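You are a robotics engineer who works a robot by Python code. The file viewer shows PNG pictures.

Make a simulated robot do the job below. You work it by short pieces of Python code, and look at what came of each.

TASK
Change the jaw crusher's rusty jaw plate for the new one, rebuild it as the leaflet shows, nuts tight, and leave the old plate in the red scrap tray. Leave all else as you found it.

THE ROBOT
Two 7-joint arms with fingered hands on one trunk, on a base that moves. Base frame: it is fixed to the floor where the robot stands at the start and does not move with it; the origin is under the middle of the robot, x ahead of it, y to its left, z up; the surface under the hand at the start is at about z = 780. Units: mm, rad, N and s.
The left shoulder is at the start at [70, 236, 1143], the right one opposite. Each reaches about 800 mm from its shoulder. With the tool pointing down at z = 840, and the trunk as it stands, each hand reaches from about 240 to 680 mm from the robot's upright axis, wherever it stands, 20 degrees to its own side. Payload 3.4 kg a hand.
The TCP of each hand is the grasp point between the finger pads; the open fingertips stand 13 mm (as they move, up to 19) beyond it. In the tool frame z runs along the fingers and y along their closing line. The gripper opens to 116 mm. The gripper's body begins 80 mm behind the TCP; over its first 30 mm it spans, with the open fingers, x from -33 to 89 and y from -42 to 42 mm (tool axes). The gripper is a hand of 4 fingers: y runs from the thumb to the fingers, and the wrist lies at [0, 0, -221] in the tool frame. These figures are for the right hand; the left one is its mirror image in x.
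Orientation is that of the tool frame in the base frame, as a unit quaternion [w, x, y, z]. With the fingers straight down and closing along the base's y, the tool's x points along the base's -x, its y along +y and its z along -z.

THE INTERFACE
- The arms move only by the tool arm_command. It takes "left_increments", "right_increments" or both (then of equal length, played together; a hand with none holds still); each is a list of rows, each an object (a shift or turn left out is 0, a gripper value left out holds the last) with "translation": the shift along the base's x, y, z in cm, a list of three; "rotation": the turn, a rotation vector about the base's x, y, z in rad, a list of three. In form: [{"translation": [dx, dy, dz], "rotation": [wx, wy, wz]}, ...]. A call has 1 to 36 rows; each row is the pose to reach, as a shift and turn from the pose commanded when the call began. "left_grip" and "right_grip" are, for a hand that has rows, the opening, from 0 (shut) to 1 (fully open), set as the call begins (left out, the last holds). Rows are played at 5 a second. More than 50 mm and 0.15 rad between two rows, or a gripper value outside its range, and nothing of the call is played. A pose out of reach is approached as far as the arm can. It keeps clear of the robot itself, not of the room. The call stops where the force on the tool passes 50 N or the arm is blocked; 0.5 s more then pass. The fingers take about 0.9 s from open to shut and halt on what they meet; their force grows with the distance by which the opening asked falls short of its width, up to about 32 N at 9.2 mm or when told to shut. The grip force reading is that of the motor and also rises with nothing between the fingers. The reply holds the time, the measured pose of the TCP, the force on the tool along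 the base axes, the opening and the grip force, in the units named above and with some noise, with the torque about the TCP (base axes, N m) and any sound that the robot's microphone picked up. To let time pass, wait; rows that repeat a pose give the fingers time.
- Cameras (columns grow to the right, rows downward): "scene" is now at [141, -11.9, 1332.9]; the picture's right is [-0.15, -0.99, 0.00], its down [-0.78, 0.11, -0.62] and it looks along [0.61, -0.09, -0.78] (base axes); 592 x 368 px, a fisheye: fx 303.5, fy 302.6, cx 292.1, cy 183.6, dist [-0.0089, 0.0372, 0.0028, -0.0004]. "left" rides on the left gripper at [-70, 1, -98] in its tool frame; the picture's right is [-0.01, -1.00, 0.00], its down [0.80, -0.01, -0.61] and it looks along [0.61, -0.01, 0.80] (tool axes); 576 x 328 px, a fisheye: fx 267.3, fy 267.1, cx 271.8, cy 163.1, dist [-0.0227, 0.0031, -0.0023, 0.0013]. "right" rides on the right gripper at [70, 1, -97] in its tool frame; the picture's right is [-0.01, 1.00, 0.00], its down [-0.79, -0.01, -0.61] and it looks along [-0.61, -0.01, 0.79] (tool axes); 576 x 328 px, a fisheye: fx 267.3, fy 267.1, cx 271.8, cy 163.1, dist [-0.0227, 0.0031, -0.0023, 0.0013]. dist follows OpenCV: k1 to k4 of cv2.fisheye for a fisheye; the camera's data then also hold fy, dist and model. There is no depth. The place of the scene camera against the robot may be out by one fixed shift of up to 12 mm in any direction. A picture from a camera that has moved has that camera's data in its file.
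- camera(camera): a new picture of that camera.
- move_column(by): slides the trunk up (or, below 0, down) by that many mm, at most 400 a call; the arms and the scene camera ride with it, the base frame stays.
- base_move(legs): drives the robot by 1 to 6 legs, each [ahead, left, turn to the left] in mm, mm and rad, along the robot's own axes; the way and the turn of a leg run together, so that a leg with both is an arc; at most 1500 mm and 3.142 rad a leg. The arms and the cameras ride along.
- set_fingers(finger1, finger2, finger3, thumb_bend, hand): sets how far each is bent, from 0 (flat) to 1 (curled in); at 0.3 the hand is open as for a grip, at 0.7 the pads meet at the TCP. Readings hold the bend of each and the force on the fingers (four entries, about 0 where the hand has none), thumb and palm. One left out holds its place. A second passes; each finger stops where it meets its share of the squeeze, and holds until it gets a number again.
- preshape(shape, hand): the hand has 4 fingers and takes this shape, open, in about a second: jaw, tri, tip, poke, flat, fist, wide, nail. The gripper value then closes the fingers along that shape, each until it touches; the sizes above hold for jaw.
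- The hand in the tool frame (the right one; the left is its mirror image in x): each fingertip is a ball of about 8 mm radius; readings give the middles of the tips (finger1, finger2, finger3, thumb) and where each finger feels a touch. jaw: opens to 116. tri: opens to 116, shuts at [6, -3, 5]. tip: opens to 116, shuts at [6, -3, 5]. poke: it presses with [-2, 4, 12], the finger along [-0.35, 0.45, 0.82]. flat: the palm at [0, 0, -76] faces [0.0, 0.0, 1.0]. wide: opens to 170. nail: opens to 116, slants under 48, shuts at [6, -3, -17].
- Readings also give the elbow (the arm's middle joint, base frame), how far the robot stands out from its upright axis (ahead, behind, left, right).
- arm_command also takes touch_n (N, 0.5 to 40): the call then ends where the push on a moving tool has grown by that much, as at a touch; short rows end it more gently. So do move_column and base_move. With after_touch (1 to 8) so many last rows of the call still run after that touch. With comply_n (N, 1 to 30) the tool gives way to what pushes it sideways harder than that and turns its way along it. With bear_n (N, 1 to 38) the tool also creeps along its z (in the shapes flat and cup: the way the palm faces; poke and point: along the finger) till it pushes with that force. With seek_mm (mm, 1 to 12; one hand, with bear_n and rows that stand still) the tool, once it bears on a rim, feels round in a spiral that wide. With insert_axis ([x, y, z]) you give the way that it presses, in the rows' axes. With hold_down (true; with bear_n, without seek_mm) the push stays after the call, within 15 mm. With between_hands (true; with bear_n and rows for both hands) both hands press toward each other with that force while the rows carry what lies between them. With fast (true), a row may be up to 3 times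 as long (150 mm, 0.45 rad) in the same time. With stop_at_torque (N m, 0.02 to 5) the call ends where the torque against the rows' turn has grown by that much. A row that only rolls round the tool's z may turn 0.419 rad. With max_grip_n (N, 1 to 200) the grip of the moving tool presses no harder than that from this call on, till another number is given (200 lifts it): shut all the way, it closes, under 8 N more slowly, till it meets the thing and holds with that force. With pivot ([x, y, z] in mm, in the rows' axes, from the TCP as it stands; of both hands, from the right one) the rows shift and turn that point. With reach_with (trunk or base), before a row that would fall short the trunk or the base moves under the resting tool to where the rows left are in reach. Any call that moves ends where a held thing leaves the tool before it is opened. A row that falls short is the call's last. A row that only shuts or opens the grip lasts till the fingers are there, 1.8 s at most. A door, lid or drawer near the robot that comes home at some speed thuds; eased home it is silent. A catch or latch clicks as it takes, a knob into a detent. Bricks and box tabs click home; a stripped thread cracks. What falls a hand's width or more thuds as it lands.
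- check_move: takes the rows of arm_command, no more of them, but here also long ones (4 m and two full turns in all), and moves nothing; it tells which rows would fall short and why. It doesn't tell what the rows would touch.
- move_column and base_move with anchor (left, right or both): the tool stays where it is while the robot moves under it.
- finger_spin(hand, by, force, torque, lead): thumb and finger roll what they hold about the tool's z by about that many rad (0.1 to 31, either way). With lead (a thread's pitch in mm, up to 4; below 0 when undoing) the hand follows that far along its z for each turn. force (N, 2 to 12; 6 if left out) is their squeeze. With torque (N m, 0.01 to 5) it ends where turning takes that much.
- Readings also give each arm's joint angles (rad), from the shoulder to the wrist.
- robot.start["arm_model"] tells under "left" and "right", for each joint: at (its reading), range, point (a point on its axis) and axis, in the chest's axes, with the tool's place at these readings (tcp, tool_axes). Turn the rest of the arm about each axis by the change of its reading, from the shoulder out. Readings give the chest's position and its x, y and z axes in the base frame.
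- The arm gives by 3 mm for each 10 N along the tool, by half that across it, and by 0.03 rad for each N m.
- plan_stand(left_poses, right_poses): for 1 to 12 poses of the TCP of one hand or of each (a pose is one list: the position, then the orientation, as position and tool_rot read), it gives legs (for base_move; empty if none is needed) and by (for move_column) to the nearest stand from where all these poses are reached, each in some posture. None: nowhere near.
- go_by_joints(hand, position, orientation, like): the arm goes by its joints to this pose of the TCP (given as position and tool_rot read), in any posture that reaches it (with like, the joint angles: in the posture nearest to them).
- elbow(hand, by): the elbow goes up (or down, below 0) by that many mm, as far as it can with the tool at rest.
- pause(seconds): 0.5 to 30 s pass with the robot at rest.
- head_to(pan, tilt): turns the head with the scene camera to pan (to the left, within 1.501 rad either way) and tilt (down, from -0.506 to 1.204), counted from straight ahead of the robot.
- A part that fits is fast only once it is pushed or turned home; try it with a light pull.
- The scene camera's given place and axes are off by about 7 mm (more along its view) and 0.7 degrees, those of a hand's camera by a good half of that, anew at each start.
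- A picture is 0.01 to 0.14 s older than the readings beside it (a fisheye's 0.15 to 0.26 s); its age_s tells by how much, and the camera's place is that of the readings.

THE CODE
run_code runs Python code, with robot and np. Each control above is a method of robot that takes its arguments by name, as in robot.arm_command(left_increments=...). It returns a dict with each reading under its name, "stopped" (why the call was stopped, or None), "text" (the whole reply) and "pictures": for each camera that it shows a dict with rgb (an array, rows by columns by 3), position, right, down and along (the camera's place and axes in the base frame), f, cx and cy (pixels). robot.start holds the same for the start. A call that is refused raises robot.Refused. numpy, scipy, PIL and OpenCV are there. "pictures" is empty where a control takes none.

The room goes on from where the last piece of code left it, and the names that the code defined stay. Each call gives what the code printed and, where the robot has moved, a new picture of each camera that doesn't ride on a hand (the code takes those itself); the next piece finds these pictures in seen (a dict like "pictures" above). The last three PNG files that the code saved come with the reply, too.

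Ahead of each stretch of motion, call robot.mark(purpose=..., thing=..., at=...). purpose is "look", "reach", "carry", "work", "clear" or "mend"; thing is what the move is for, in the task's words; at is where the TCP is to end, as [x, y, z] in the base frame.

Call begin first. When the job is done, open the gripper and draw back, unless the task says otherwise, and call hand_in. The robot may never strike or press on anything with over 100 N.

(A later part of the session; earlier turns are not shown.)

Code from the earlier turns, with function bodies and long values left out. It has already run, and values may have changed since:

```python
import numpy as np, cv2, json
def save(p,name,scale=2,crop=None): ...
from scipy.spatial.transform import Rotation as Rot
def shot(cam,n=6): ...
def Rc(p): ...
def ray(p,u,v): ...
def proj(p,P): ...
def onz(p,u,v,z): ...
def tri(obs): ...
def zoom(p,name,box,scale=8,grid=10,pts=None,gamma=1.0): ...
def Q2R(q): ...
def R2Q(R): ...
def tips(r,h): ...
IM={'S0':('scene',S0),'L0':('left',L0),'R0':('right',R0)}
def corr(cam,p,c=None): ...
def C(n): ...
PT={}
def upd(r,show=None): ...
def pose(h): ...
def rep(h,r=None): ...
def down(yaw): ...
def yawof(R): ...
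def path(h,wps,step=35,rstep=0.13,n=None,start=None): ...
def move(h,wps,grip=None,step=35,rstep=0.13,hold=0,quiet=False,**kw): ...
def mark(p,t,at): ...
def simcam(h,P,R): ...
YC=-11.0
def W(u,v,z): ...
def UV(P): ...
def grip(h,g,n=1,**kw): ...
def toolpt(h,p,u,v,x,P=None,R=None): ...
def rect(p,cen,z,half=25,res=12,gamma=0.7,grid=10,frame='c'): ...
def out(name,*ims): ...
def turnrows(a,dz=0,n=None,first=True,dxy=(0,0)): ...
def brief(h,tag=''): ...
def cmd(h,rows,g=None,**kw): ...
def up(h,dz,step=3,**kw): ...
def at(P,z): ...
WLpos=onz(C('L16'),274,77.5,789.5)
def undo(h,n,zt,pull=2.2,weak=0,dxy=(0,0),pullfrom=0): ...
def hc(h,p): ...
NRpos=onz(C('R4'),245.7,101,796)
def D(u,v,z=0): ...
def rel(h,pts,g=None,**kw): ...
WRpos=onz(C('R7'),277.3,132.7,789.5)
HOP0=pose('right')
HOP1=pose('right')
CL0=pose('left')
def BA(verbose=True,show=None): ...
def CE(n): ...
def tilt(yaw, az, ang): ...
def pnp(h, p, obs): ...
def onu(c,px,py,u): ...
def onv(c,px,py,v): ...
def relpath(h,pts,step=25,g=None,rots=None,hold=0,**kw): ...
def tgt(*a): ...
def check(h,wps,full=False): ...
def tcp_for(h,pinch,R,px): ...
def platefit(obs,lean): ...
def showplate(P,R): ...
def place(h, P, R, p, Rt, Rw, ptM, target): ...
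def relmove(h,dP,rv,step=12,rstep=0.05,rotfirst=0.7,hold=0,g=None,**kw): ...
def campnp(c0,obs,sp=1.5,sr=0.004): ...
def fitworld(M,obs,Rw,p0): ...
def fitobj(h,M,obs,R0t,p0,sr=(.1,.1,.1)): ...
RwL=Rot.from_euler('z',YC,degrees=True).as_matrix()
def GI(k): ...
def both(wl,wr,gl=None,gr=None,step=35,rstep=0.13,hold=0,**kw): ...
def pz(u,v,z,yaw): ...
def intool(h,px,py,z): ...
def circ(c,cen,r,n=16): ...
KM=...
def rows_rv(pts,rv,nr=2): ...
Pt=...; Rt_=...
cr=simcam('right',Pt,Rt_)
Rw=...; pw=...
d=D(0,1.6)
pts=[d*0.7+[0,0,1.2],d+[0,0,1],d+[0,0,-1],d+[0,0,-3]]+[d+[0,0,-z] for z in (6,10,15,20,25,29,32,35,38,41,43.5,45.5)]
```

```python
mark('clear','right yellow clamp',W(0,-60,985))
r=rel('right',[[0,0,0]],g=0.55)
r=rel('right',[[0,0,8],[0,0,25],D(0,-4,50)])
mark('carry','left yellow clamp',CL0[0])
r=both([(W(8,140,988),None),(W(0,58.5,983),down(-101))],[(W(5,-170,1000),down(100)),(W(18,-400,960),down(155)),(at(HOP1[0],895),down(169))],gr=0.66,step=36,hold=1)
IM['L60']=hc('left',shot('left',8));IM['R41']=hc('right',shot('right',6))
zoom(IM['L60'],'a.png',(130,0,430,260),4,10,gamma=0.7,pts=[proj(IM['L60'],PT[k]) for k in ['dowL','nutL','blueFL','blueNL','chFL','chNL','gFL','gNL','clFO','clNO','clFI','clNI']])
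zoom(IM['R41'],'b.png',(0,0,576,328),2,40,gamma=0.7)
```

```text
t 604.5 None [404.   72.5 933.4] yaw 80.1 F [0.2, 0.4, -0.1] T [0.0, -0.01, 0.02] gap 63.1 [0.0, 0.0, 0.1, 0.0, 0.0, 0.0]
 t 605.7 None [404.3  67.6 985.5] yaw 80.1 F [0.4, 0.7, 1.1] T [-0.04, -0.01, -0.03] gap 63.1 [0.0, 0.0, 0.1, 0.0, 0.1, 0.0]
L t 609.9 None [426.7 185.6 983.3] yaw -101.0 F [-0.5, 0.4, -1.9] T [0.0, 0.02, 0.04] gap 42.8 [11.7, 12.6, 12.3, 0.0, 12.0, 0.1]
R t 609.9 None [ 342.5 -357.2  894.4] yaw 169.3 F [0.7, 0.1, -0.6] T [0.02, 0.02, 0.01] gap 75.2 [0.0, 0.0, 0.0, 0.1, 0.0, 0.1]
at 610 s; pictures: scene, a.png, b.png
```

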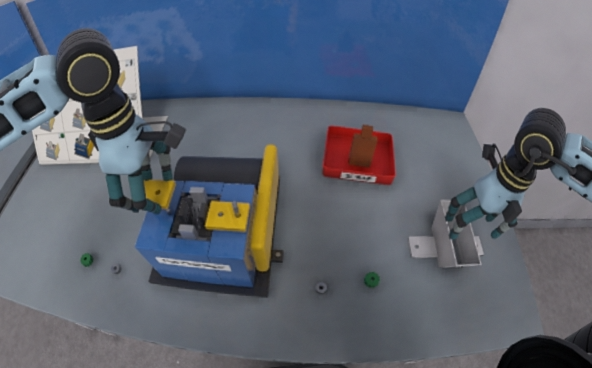

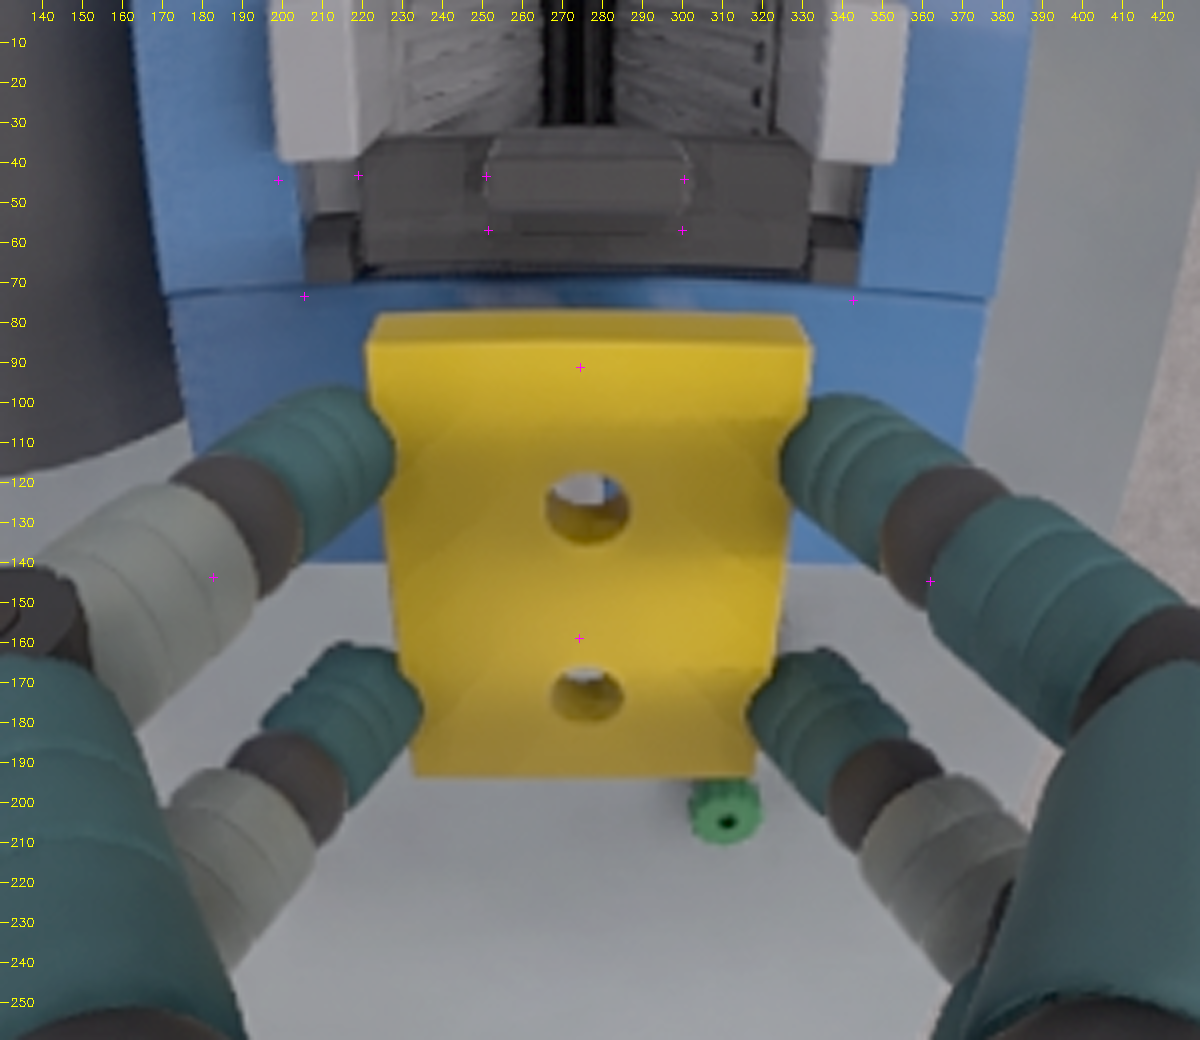

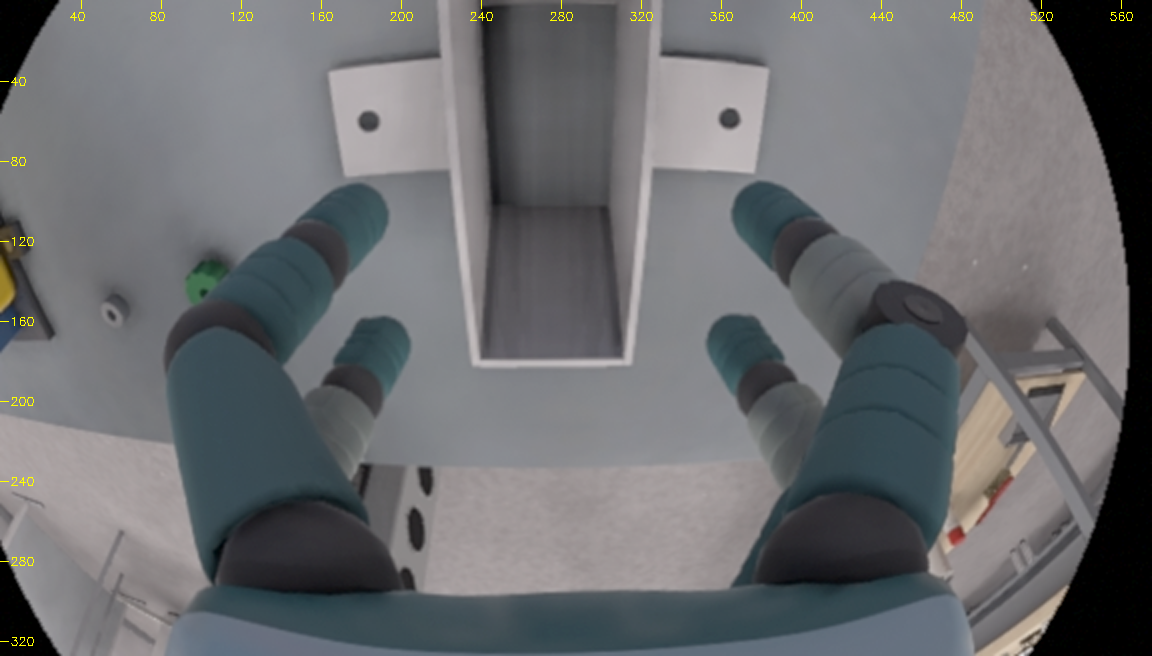

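```python
c=IM['L60']
e1=UV(onz(c,215,143.5,919.3));e2=UV(onz(c,335,144,919.3))
Pt,Rt_=pnp('left',c,[('gFL',199.3,39.7),('gNL',219.3,39),('chFL',205.7,70.3),('chNL',343.8,71),(W(69.5,36.7,919.3),171,73.5),(W(-68.7,36.4,919.3),377,74.5),(W(e1[0],92.3,919.3),215,140.2),(W(e2[0],91.7,919.3),335,140.5)])
cl=simcam('left',Pt,Rt_);print(UV(Pt))
RwK=Rot.from_euler('z',YC+180,degrees=True).as_matrix()
pw,Rw=fitworld(KM,[(cl,'iN',221,85.7),(cl,'iF',332.3,86),(cl,'oN',232.5,193.3),(cl,'oF',318,193.5),(cl,'hd',276.3,127),(cl,'hs',276.2,173.3)],RwK,W(0,58,979))
print(np.degrees(Rot.from_matrix(RwL.T@Rw@RwK.T@RwL).as_rotvec()))
zoom(c,'a.png',(255,105,300,190),12,5,gamma=0.7,pts=circ(cl,W(0,74.4,962.5),4)+circ(cl,W(0,74.4,930),4)+circ(cl,W(0,74.4,919.3),4))
# as-found reference
print('ref');Pk=pose('left')
c0=simcam('left',W(0,58.5,933.3),down(-101))
fitworld(KM,[(c0,'iN',221.3,88.5),(c0,'iF',333,89),(c0,'oN',232.5,196),(c0,'oF',318,196),(c0,'hd',276.5,129.7),(c0,'hs',276.2,176)],RwK,W(0,58,929))
print([UV(onz(c0,u,v,z)).round(1) for u,v,z in [(277.7,223,962.5),(278.3,128.5,928.7)]])
```

```text
res [ 0.   0.8  0.   0.1  0.1 -0.2 -0.4  0.   0.  -1.5 -0.4 -0.4  0.1  0.6
  0.5  0.7] d [0.7 2.2 0.5] [ 0.1  0.  -0. ]
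[  0.1  59.6 983.8]
fit res [-0.2  0.1  0.2  0.4  0.5  0.4 -0.1  0.2  0.1 -0.7 -0.4 -0.4]
{'oF': [-24.4, 89.8, 977.6], 'oN': [23.6, 90.3, 977.4], 'iF': [-23.7, 25.8, 978.2], 'iN': [24.3, 26.3, 978.0], 'hs': [-0.2, 74.6, 977.6], 'hd': [0.1, 46.6, 977.9], 'hsb': [-0.2, 74.5, 967.6], 'hdb': [0.1, 46.5, 967.9]}
[-0.5  0.2  0.6]
ref
fit res [-0.3  0.1  0.1  0.3  0.4  0.3 -0.2  0.2  0.2 -0.5 -0.3 -0.4]
{'oF': [-24.4, 89.8, 928.1], 'oN': [23.5, 90.2, 928.2], 'iF': [-23.9, 25.8, 928.4], 'iN': [24.1, 26.2, 928.5], 'hs': [-0.3, 74.5, 928.2], 'hd': [-0.1, 46.5, 928.4], 'hsb': [-0.3, 74.4, 918.2], 'hdb': [-0.0, 46.4, 918.4]}
[array([ -0.6,  71.7, 962.5]), array([ -0.8,  45.9, 928.7])]
at 610 s; pictures: a.png
```

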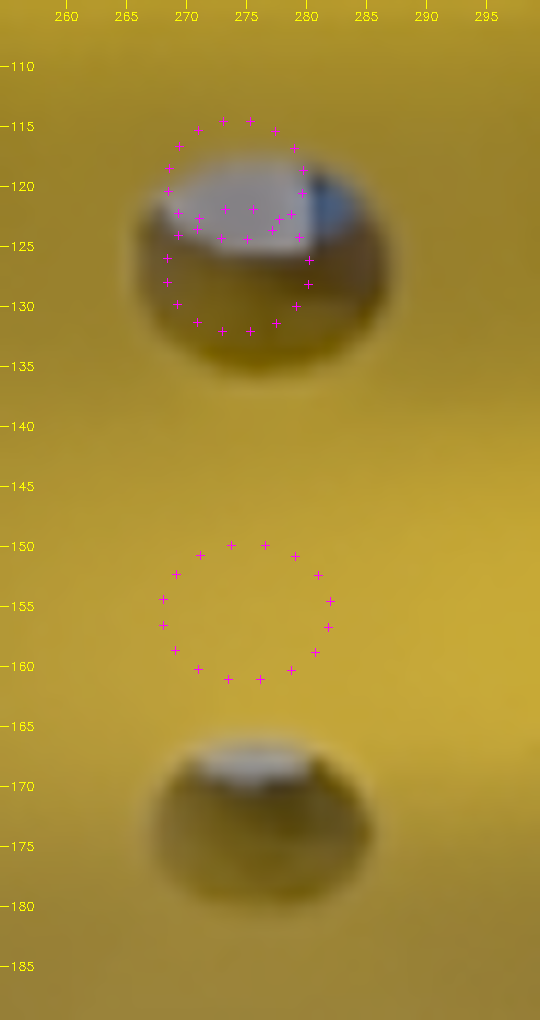

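```python
rv=RwL@np.radians([0.3,0,-0.5]);d=D(-0.2,0)
pts=[d+[0,0,-z] for z in (2.5,4.5,6.5,9,13,18,23,28,33,37,40,43,46,48.5,50.5,52)]
r=cmd('left',rows_rv(pts,rv),touch_n=6);brief('left');print(UV(pose('left')[0]))
IM['L61']=hc('left',shot('left',6))
zoom(IM['L61'],'a.png',(170,40,390,240),4,10,gamma=0.7)
zoom(IM['R41'],'b.png',(150,10,400,200),4,10,gamma=0.7)
```

```text
t 612.5 stopped in row 10 (left hand): the force on the tool changed by as much as was asked; the commanded pose now lies on the row's line, as far along as the tool got [426.9 187.1 954.9] yaw -101.6 F [0.2, 0.3, -1.2] T [-0.05, -0.01, -0.01] gap 43.2 [12.1, 12.6, 12.8, 0.0, 11.8, 0.1]
[ -0.3  58.8 954.9]
at 612 s; pictures: scene, a.png, b.png
```

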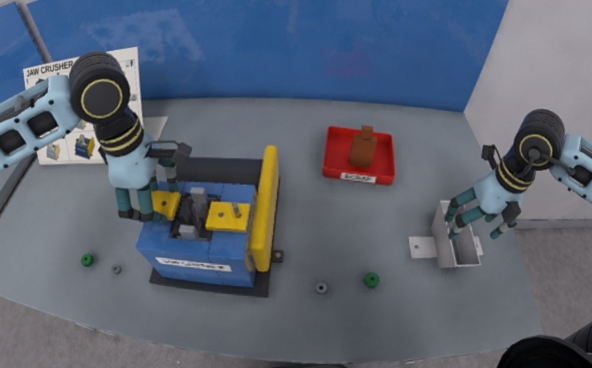

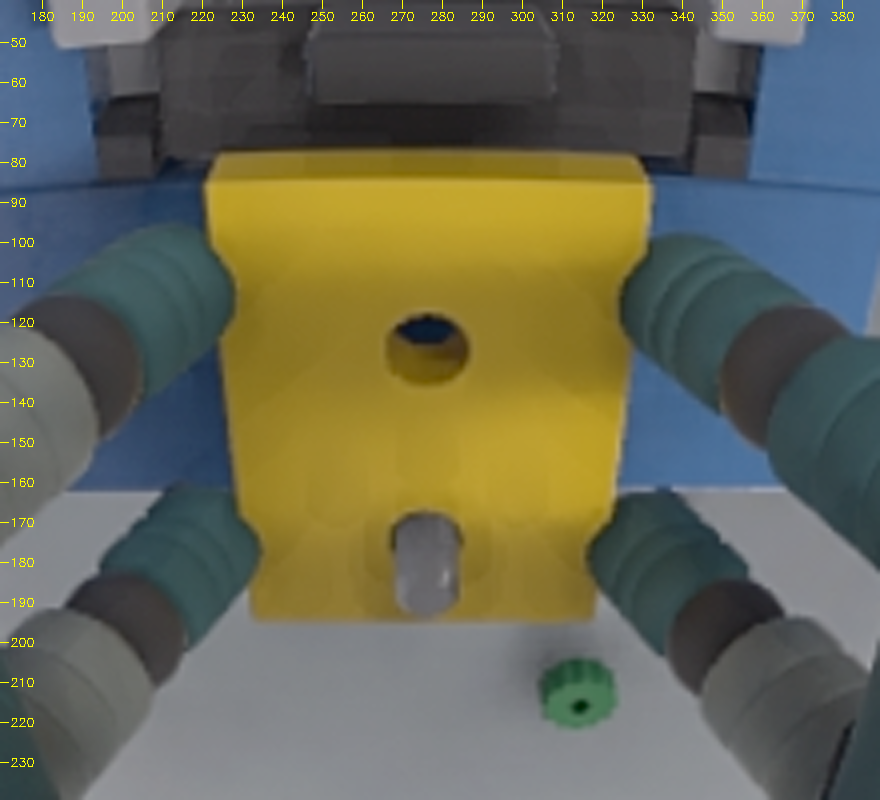

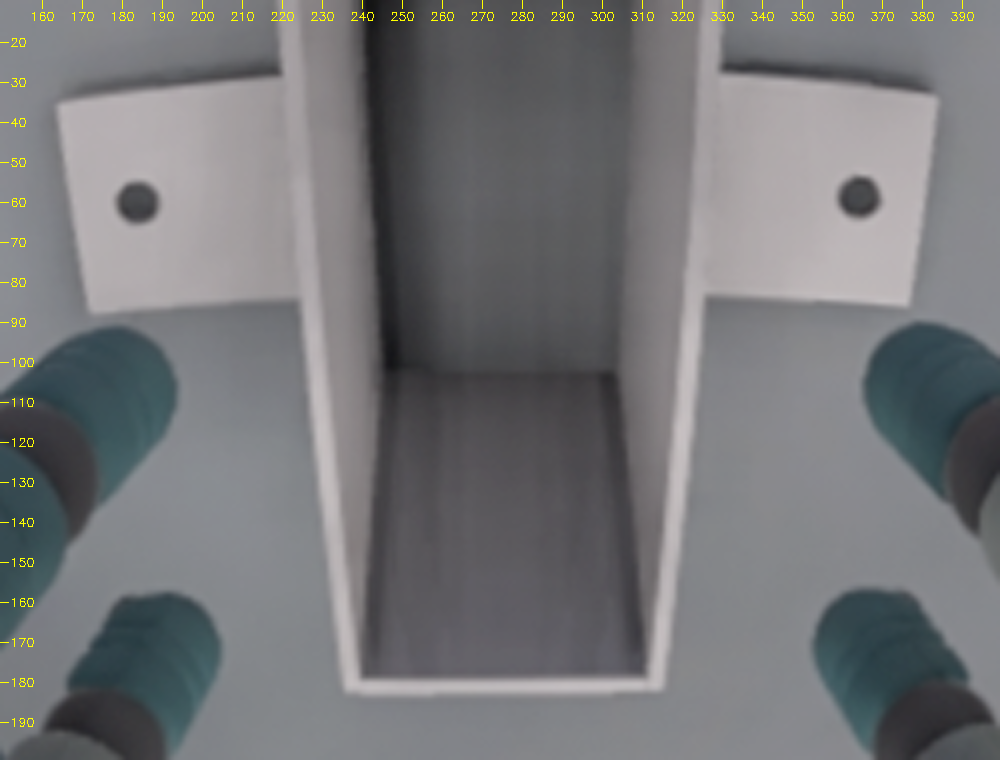

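```python
c=IM['L61']
zoom(c,'a.png',(258,158,296,200),22,5,gamma=0.7)
e1=UV(onz(c,215,165,919.3));e2=UV(onz(c,335,165,919.3))
zoom(c,'b.png',(140,0,410,110),4,10,gamma=0.6)
zoom(GI('L21'),'c.png',(258,158,296,240),12,5,gamma=0.7)
```

```text
at 612 s; pictures: a.png, b.png, c.png
```

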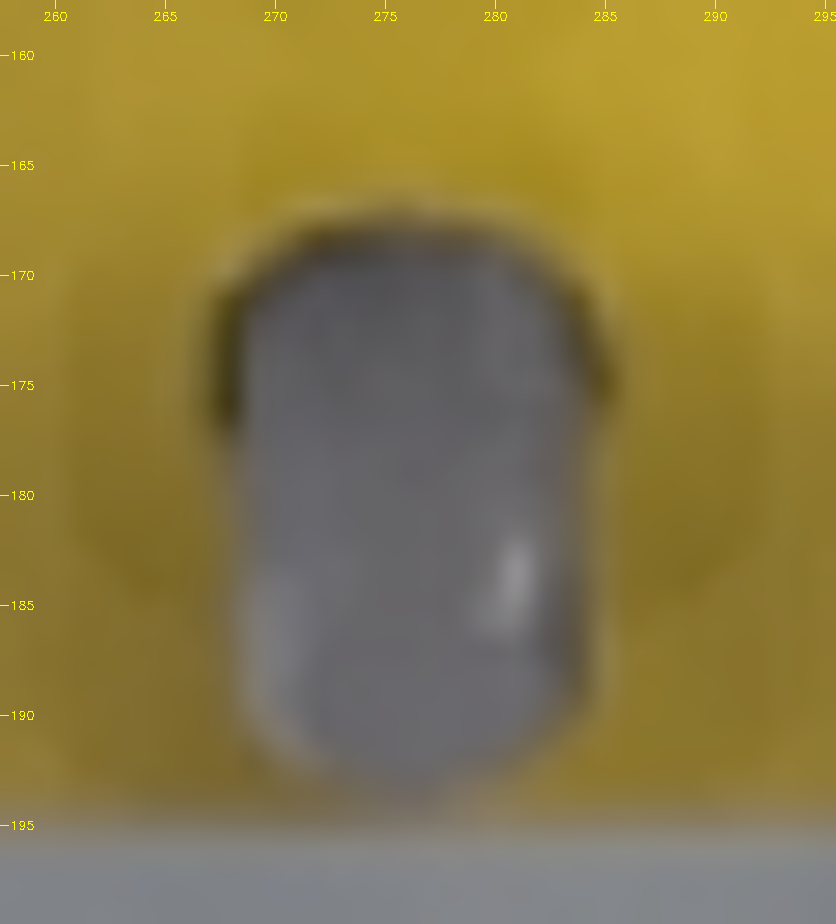

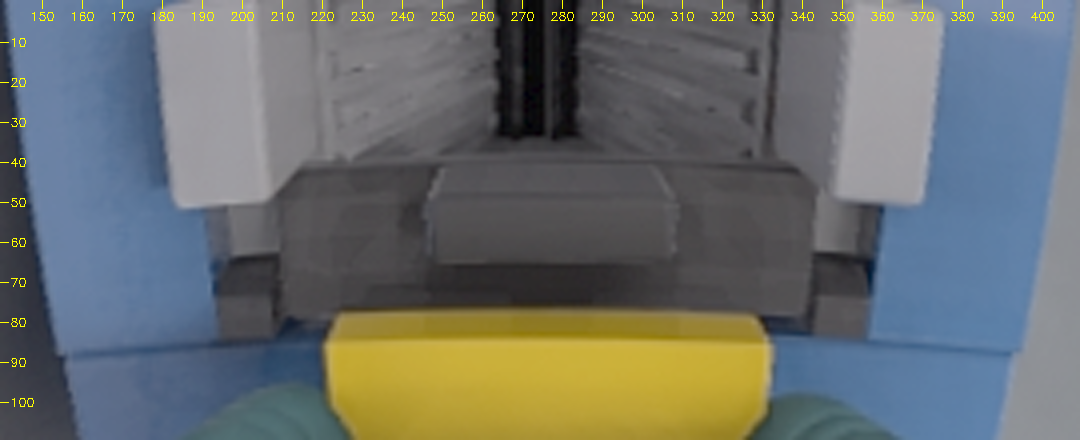

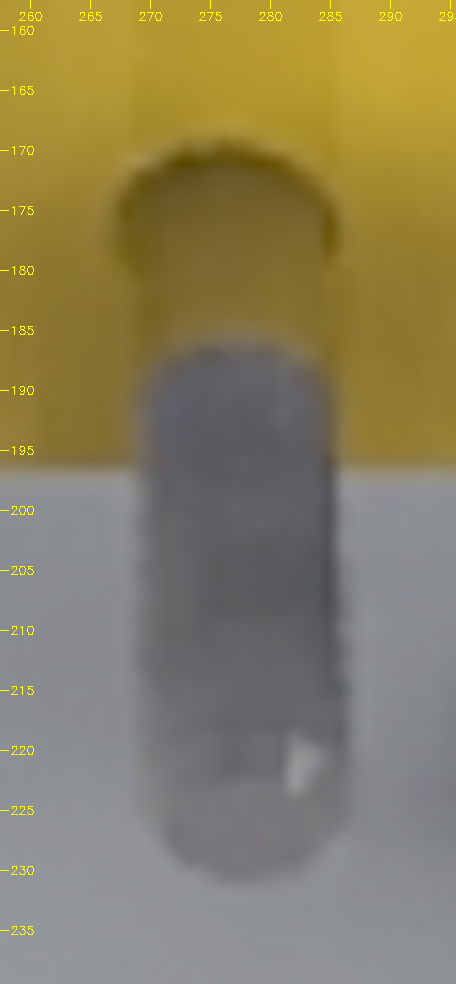

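```python
r=cmd('left',[{'translation':[0,0,0]}]*2,bear_n=7,seek_mm=1.5);rep('left',r);print(UV(pose('left')[0]))
IM['L62']=hc('left',shot('left',6))
zoom(IM['L62'],'a.png',(170,40,390,240),4,10,gamma=0.7)
```

```text
left t 621.6 stop stopped in row 2 (left hand): it sank and bears again, or is held from two sides; the commanded pose is now the measured one pos [427.2 184.7 932.4] yaw -101.6 z [-0.01, -0.013, -1.0] F [-0.1, -0.3, -0.9] T [-0.04, -0.01, 0.0] gap 43.2 gf 13.9 [12.8, 12.1, 12.4, 0.1, 12.3, 0.1] q [1.763, 0.929, -1.733, 1.997, 1.684, -1.51, 0.852]
   > left joints allow a turn about the tool's z of: [3.84, -2.094]
   > the left tool went since the first touch: [0.8, -1.5, -21.0]
   > stopped in row 2 (left hand): it sank and bears again, or is held from two sides; the commanded pose is now the measured one
[  0.4  56.5 932.4]
at 622 s; pictures: scene, a.png
```

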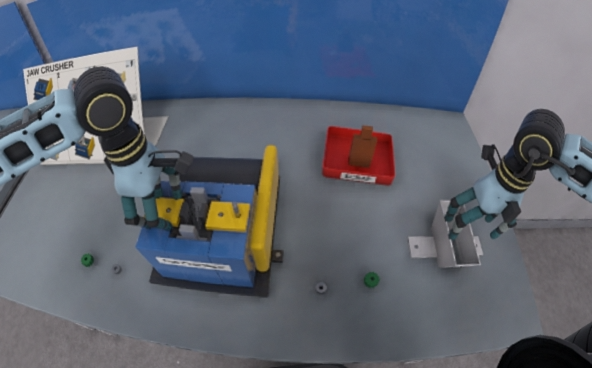

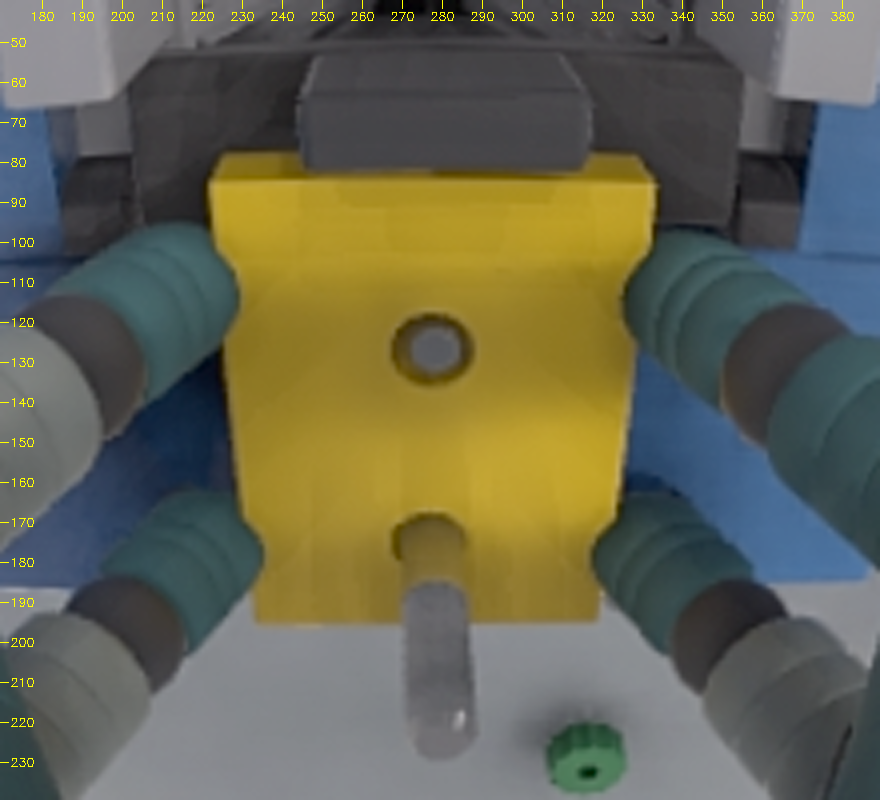

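```python
c=hc('right',shot('right',6));P,R=pose('right')
a=[onz(c,u,v,785.1) for u,v in [(184,60),(364.3,58.5)]];print([UV(x).round(1) for x in a],np.linalg.norm(a[0]-a[1]),[(R.T@(x-P)).round(1) for x in a])
print([intool('right',u,v,48.9).round(1) for u,v in [(160,89.5),(396,86.5)]])
zoom(c,'a.png',(150,10,400,200),4,10,gamma=0.7,pts=[(184,60),(364.3,58.5)])
zoom(GI('R9'),'b.png',(110,10,450,260),3,10,gamma=0.7)
zoom(GI('R10'),'c.png',(110,10,450,260),3,10,gamma=0.7)
print(UV(WLpos),UV(WRpos),UV(NRpos))
```

```text
[array([  33. , -416.7,  785.1]), array([  34.3, -563.9,  785.1])] 147.26602269910697 [array([ 12.9, -74.7, 109.2]), array([ 13.3,  72.6, 108.9])]
[array([ 11. , -72.8,  48.9]), array([12.5, 74.9, 48.9])]
[-70.  207.  789.5] [ -60.5 -215.9  789.5] [ -44.1 -311.5  796. ]
at 622 s; pictures: a.png, b.png, c.png
```

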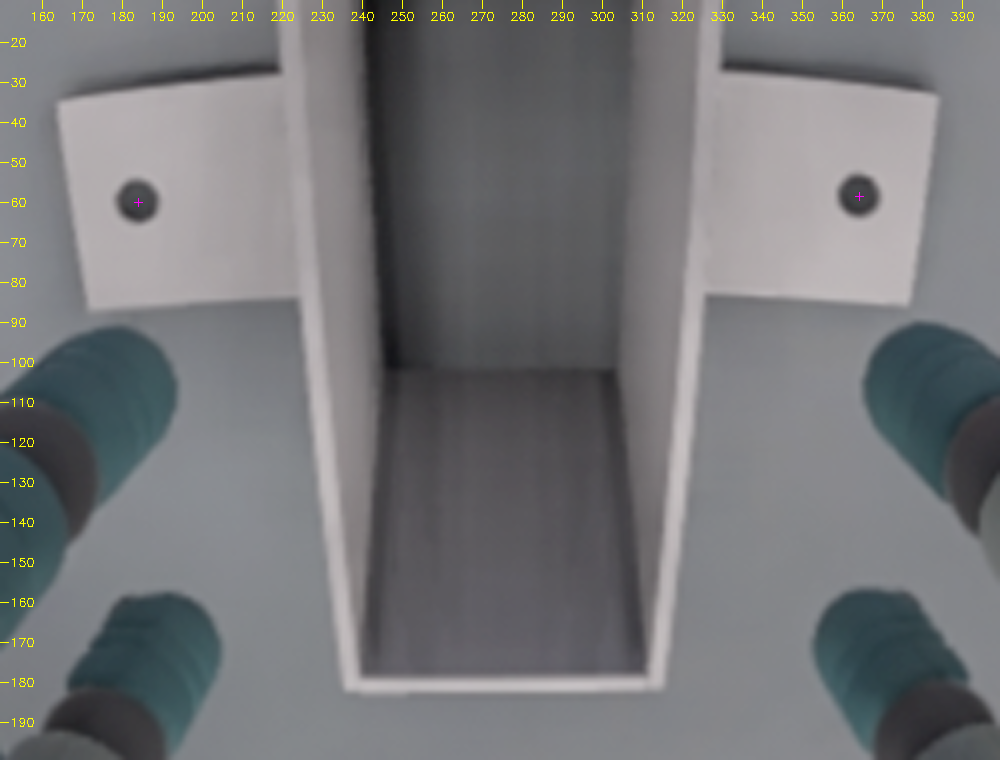

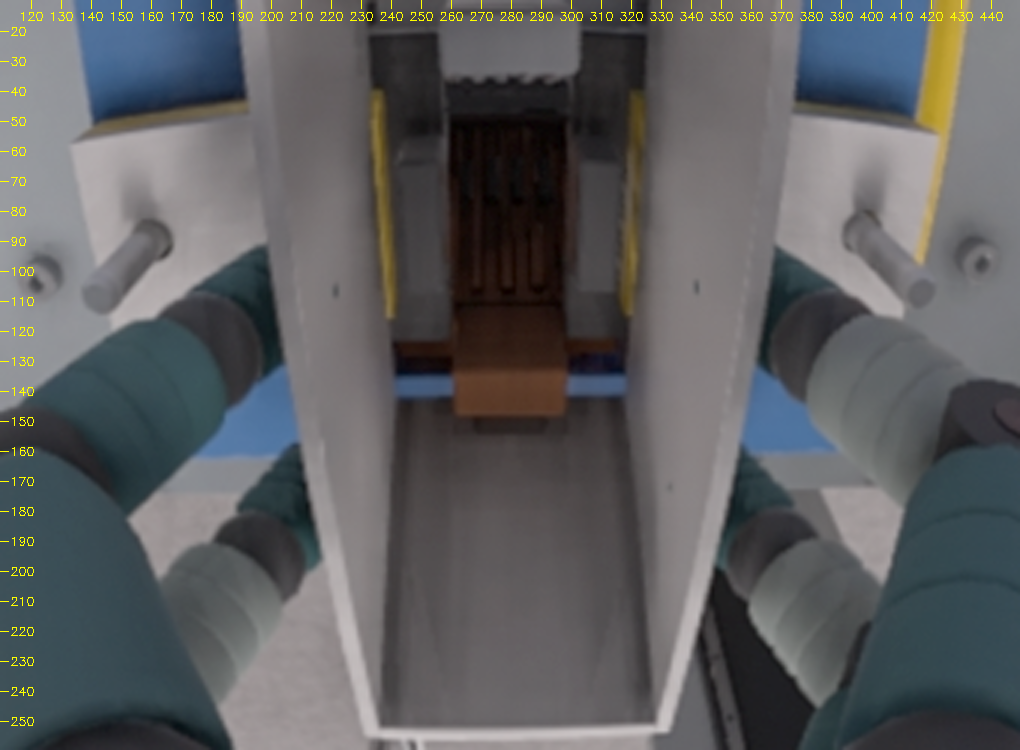

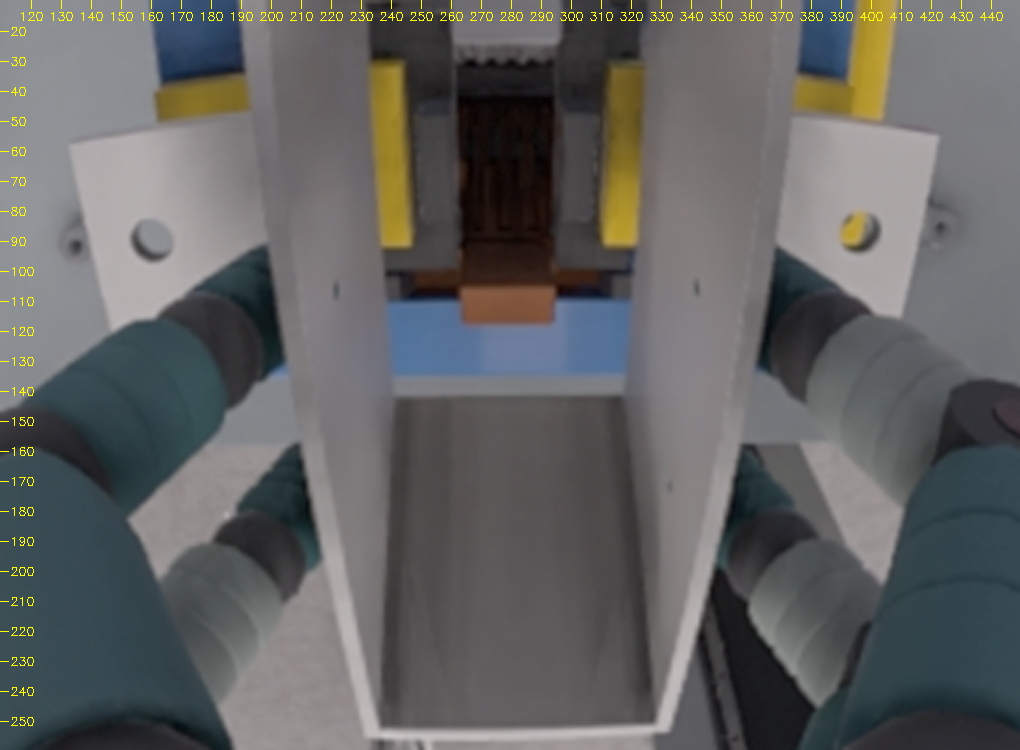

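```python
mark('clear','left yellow clamp',W(0,60,985))
r=rel('left',[[0,0,0]],g=0.55)
r=rel('left',[[0,0,8],[0,0,25],D(0,4,50)])
PR,_=pose('right');tr=at(PR+D(1.3,2),834.3)
mark('reach','hopper',tr)
r=both([(W(-25,140,985),None),(W(-62,212,910),down(-101)),(W(-70,226,835),None)],[(at(tr,870),down(169)),(tr,None)],gl=0.215,step=30,hold=1)
r=rel('right',[[0,0,0]],g=0.35,max_grip_n=22)
IM['R42']=hc('right',shot('right',6));IM['L63']=hc('left',shot('left',6))
zoom(IM['R42'],'a.png',(110,10,450,260),3,10,gamma=0.7)
zoom(IM['L63'],'b.png',(200,20,360,200),5,10,gamma=0.7)
```

```text
t 623.1 None [427.2 184.9 932.4] yaw -101.6 F [0.1, -0.2, 1.7] T [0.02, -0.02, 0.02] gap 64.5 [0.0, 1.2, 0.0, 0.0, 0.0, 0.2]
 t 624.2 None [429.4 189.  982.6] yaw -101.8 F [0.1, -0.2, -0.3] T [0.03, -0.01, 0.02] gap 64.5 [0.1, 0.0, 0.1, 0.1, 0.1, 0.1]
L t 627.5 None [389.5 365.1 835.4] yaw -100.7 F [-0.4, -0.1, 0.1] T [0.01, 0.0, -0.02] gap 26.0 [0.0, 0.1, 0.0, 0.0, 0.1, 0.0]
R t 627.5 None [ 343.4 -353.6  834.7] yaw 168.7 F [-0.1, -0.2, -0.4] T [0.02, 0.0, 0.01] gap 75.2 [0.0, 0.0, 0.0, 0.0, 0.0, 0.0]
 t 628.7 None [ 344.4 -353.4  833.7] yaw 168.7 F [0.1, -0.2, -0.2] T [-0.06, 0.05, -0.02] gap 50.8 [20.8, 20.7, 19.2, 0.1, 22.5, 0.1]
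at 629 s; pictures: scene, a.png, b.png
```

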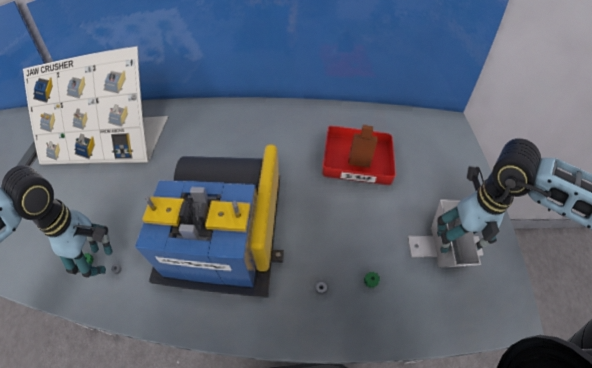

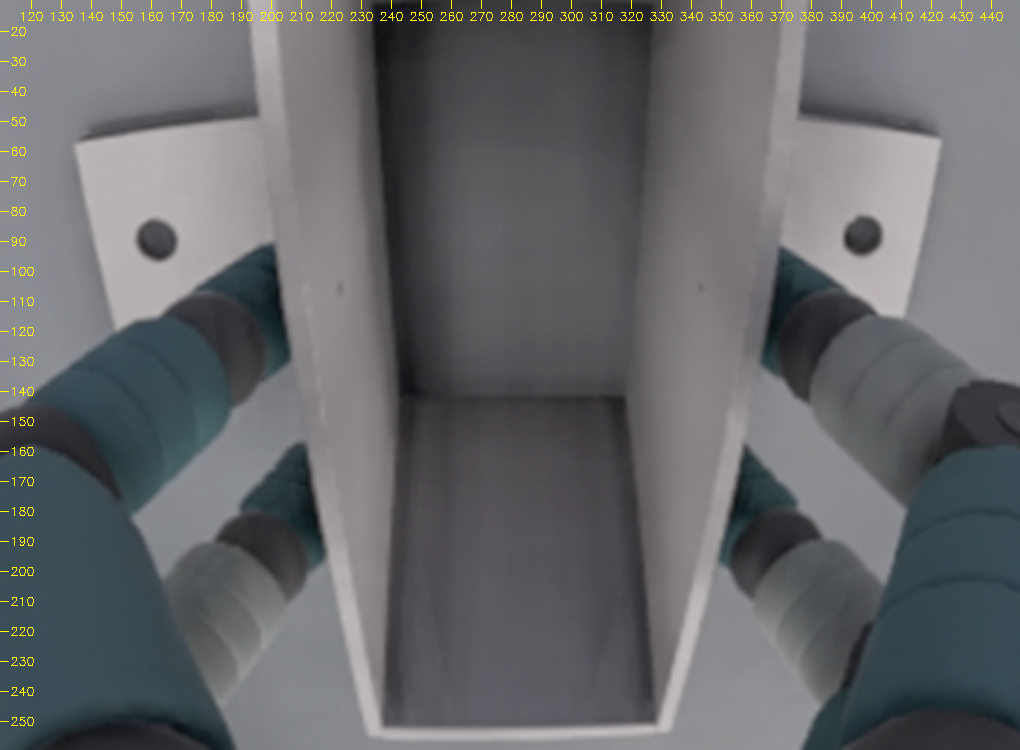

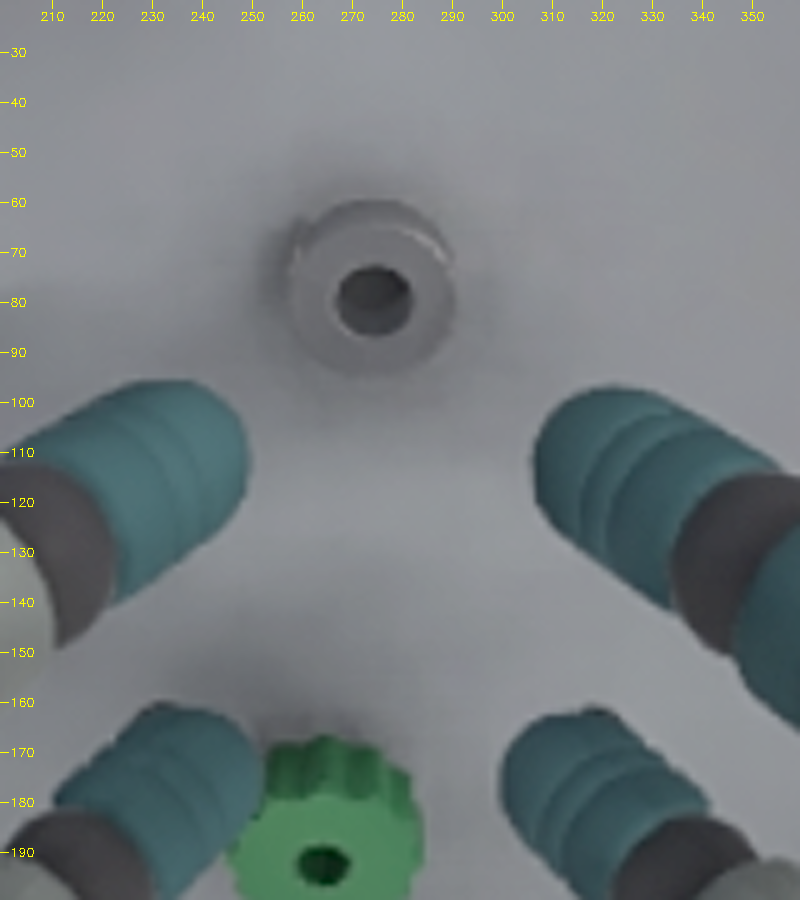

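```python
mark('carry','hopper',HOP0[0])
PR,_=pose('right')
r=move('right',[(at(PR,865),None),(W(14,-430,960),None),(W(0,-280,1030),down(169)),(W(-10,-60,1032),None),(W(-12,0.8,1023),None)],step=32,hold=2,quiet=True);brief('right')
IM['R43']=hc('right',shot('right',8))
zoom(IM['R43'],'a.png',(110,0,450,200),3,10,gamma=0.7,pts=[proj(IM['R43'],PT[k]) for k in ['nutL','nutR','gNR','gNL','clFI','clNI','crFI','crNI']])
zoom(IM['R43'],'b.png',(140,70,185,110),20,5,gamma=0.7)
zoom(IM['R43'],'c.png',(375,68,420,108),20,5,gamma=0.7)
```

```text
t 633.2 None [ 403.9  132.6 1024.4] yaw 169.2 F [0.7, 0.7, -3.1] T [0.04, 0.03, -0.04] gap 50.8 [20.8, 20.4, 19.6, 0.1, 21.5, 0.0]
at 633 s; pictures: scene, a.png, b.png, c.png
```

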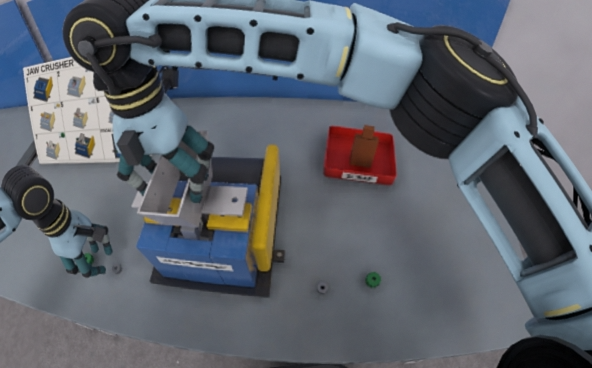

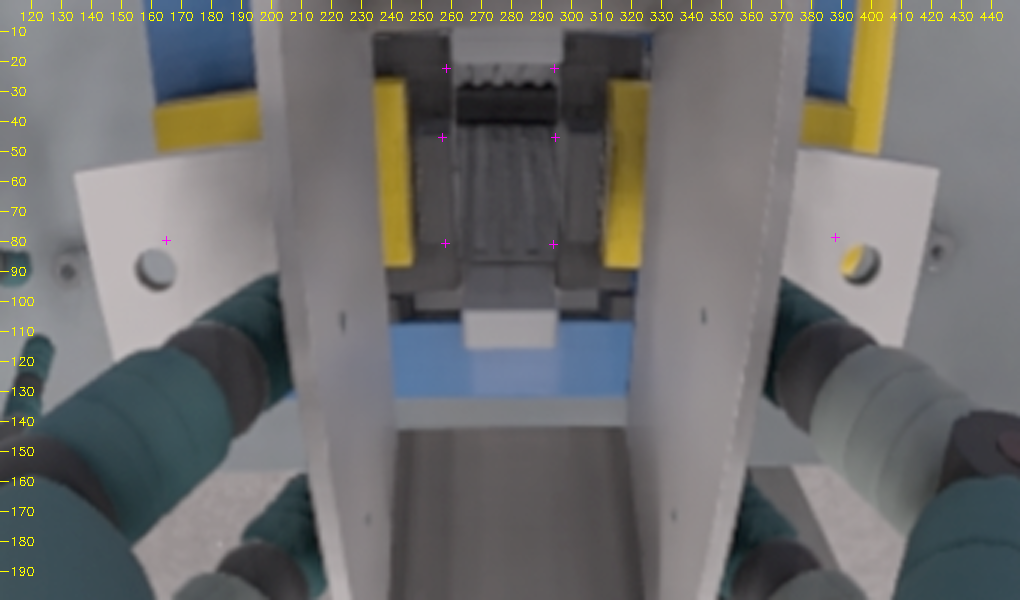

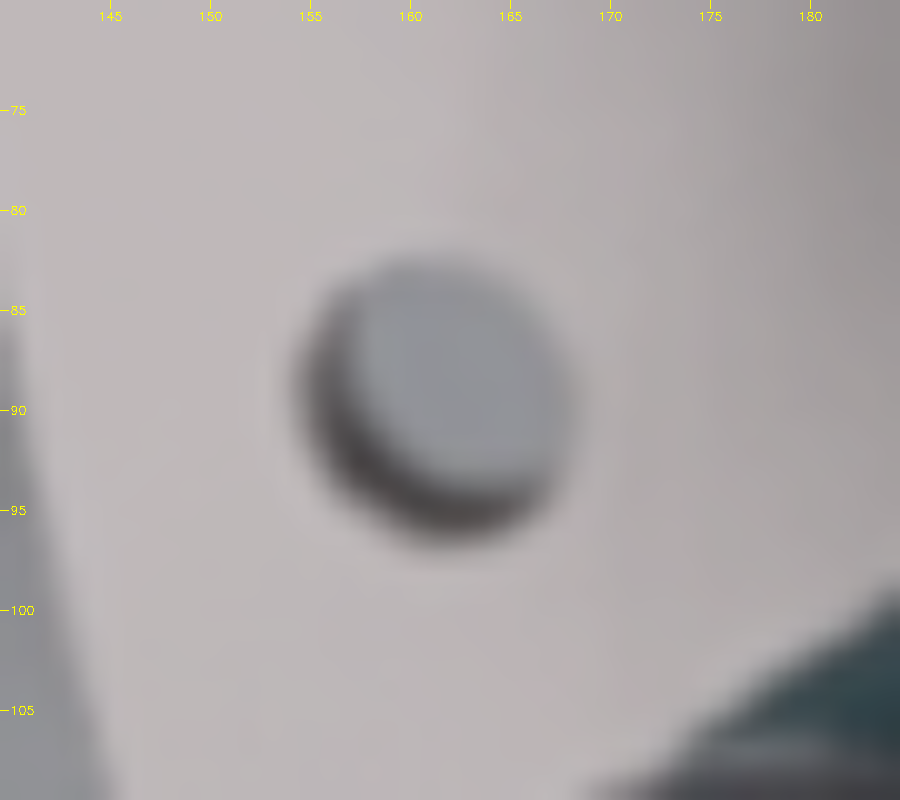

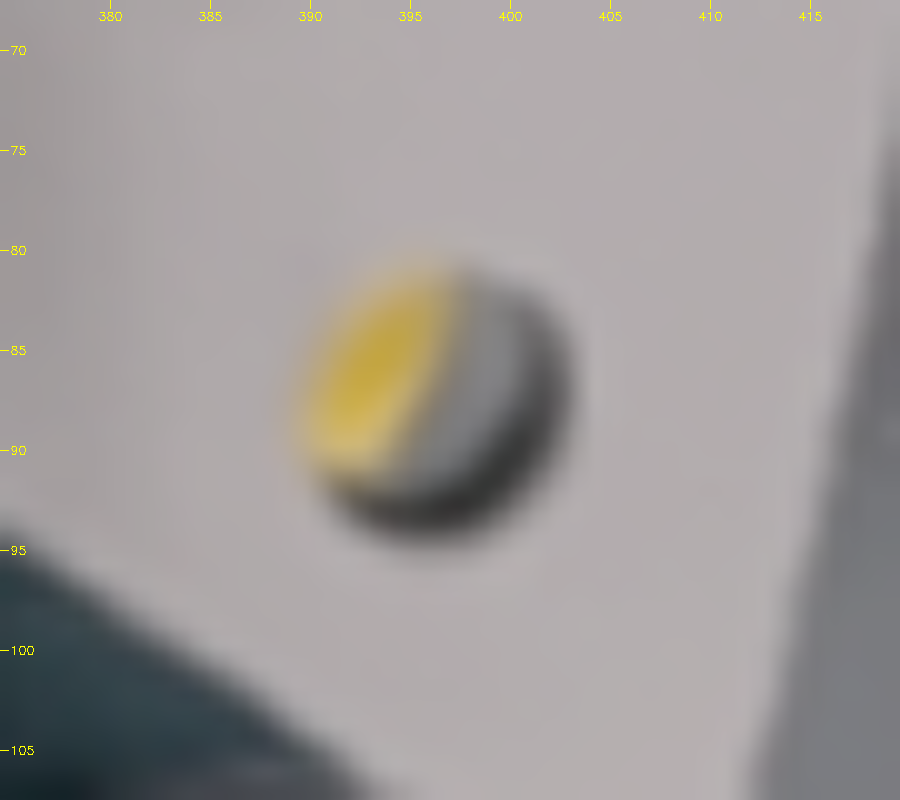

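```python
zoom(IM['R43'],'a.png',(228,5,332,145),8,10,gamma=0.7)
zoom(GI('R10'),'b.png',(228,5,332,145),8,10,gamma=0.7)
IM['S61']=corr('scene',shot('scene',8))
zoom(IM['S61'],'c.png',(125,165,265,250),8,10,gamma=0.8)
```

```text
at 633 s; pictures: a.png, b.png, c.png
```

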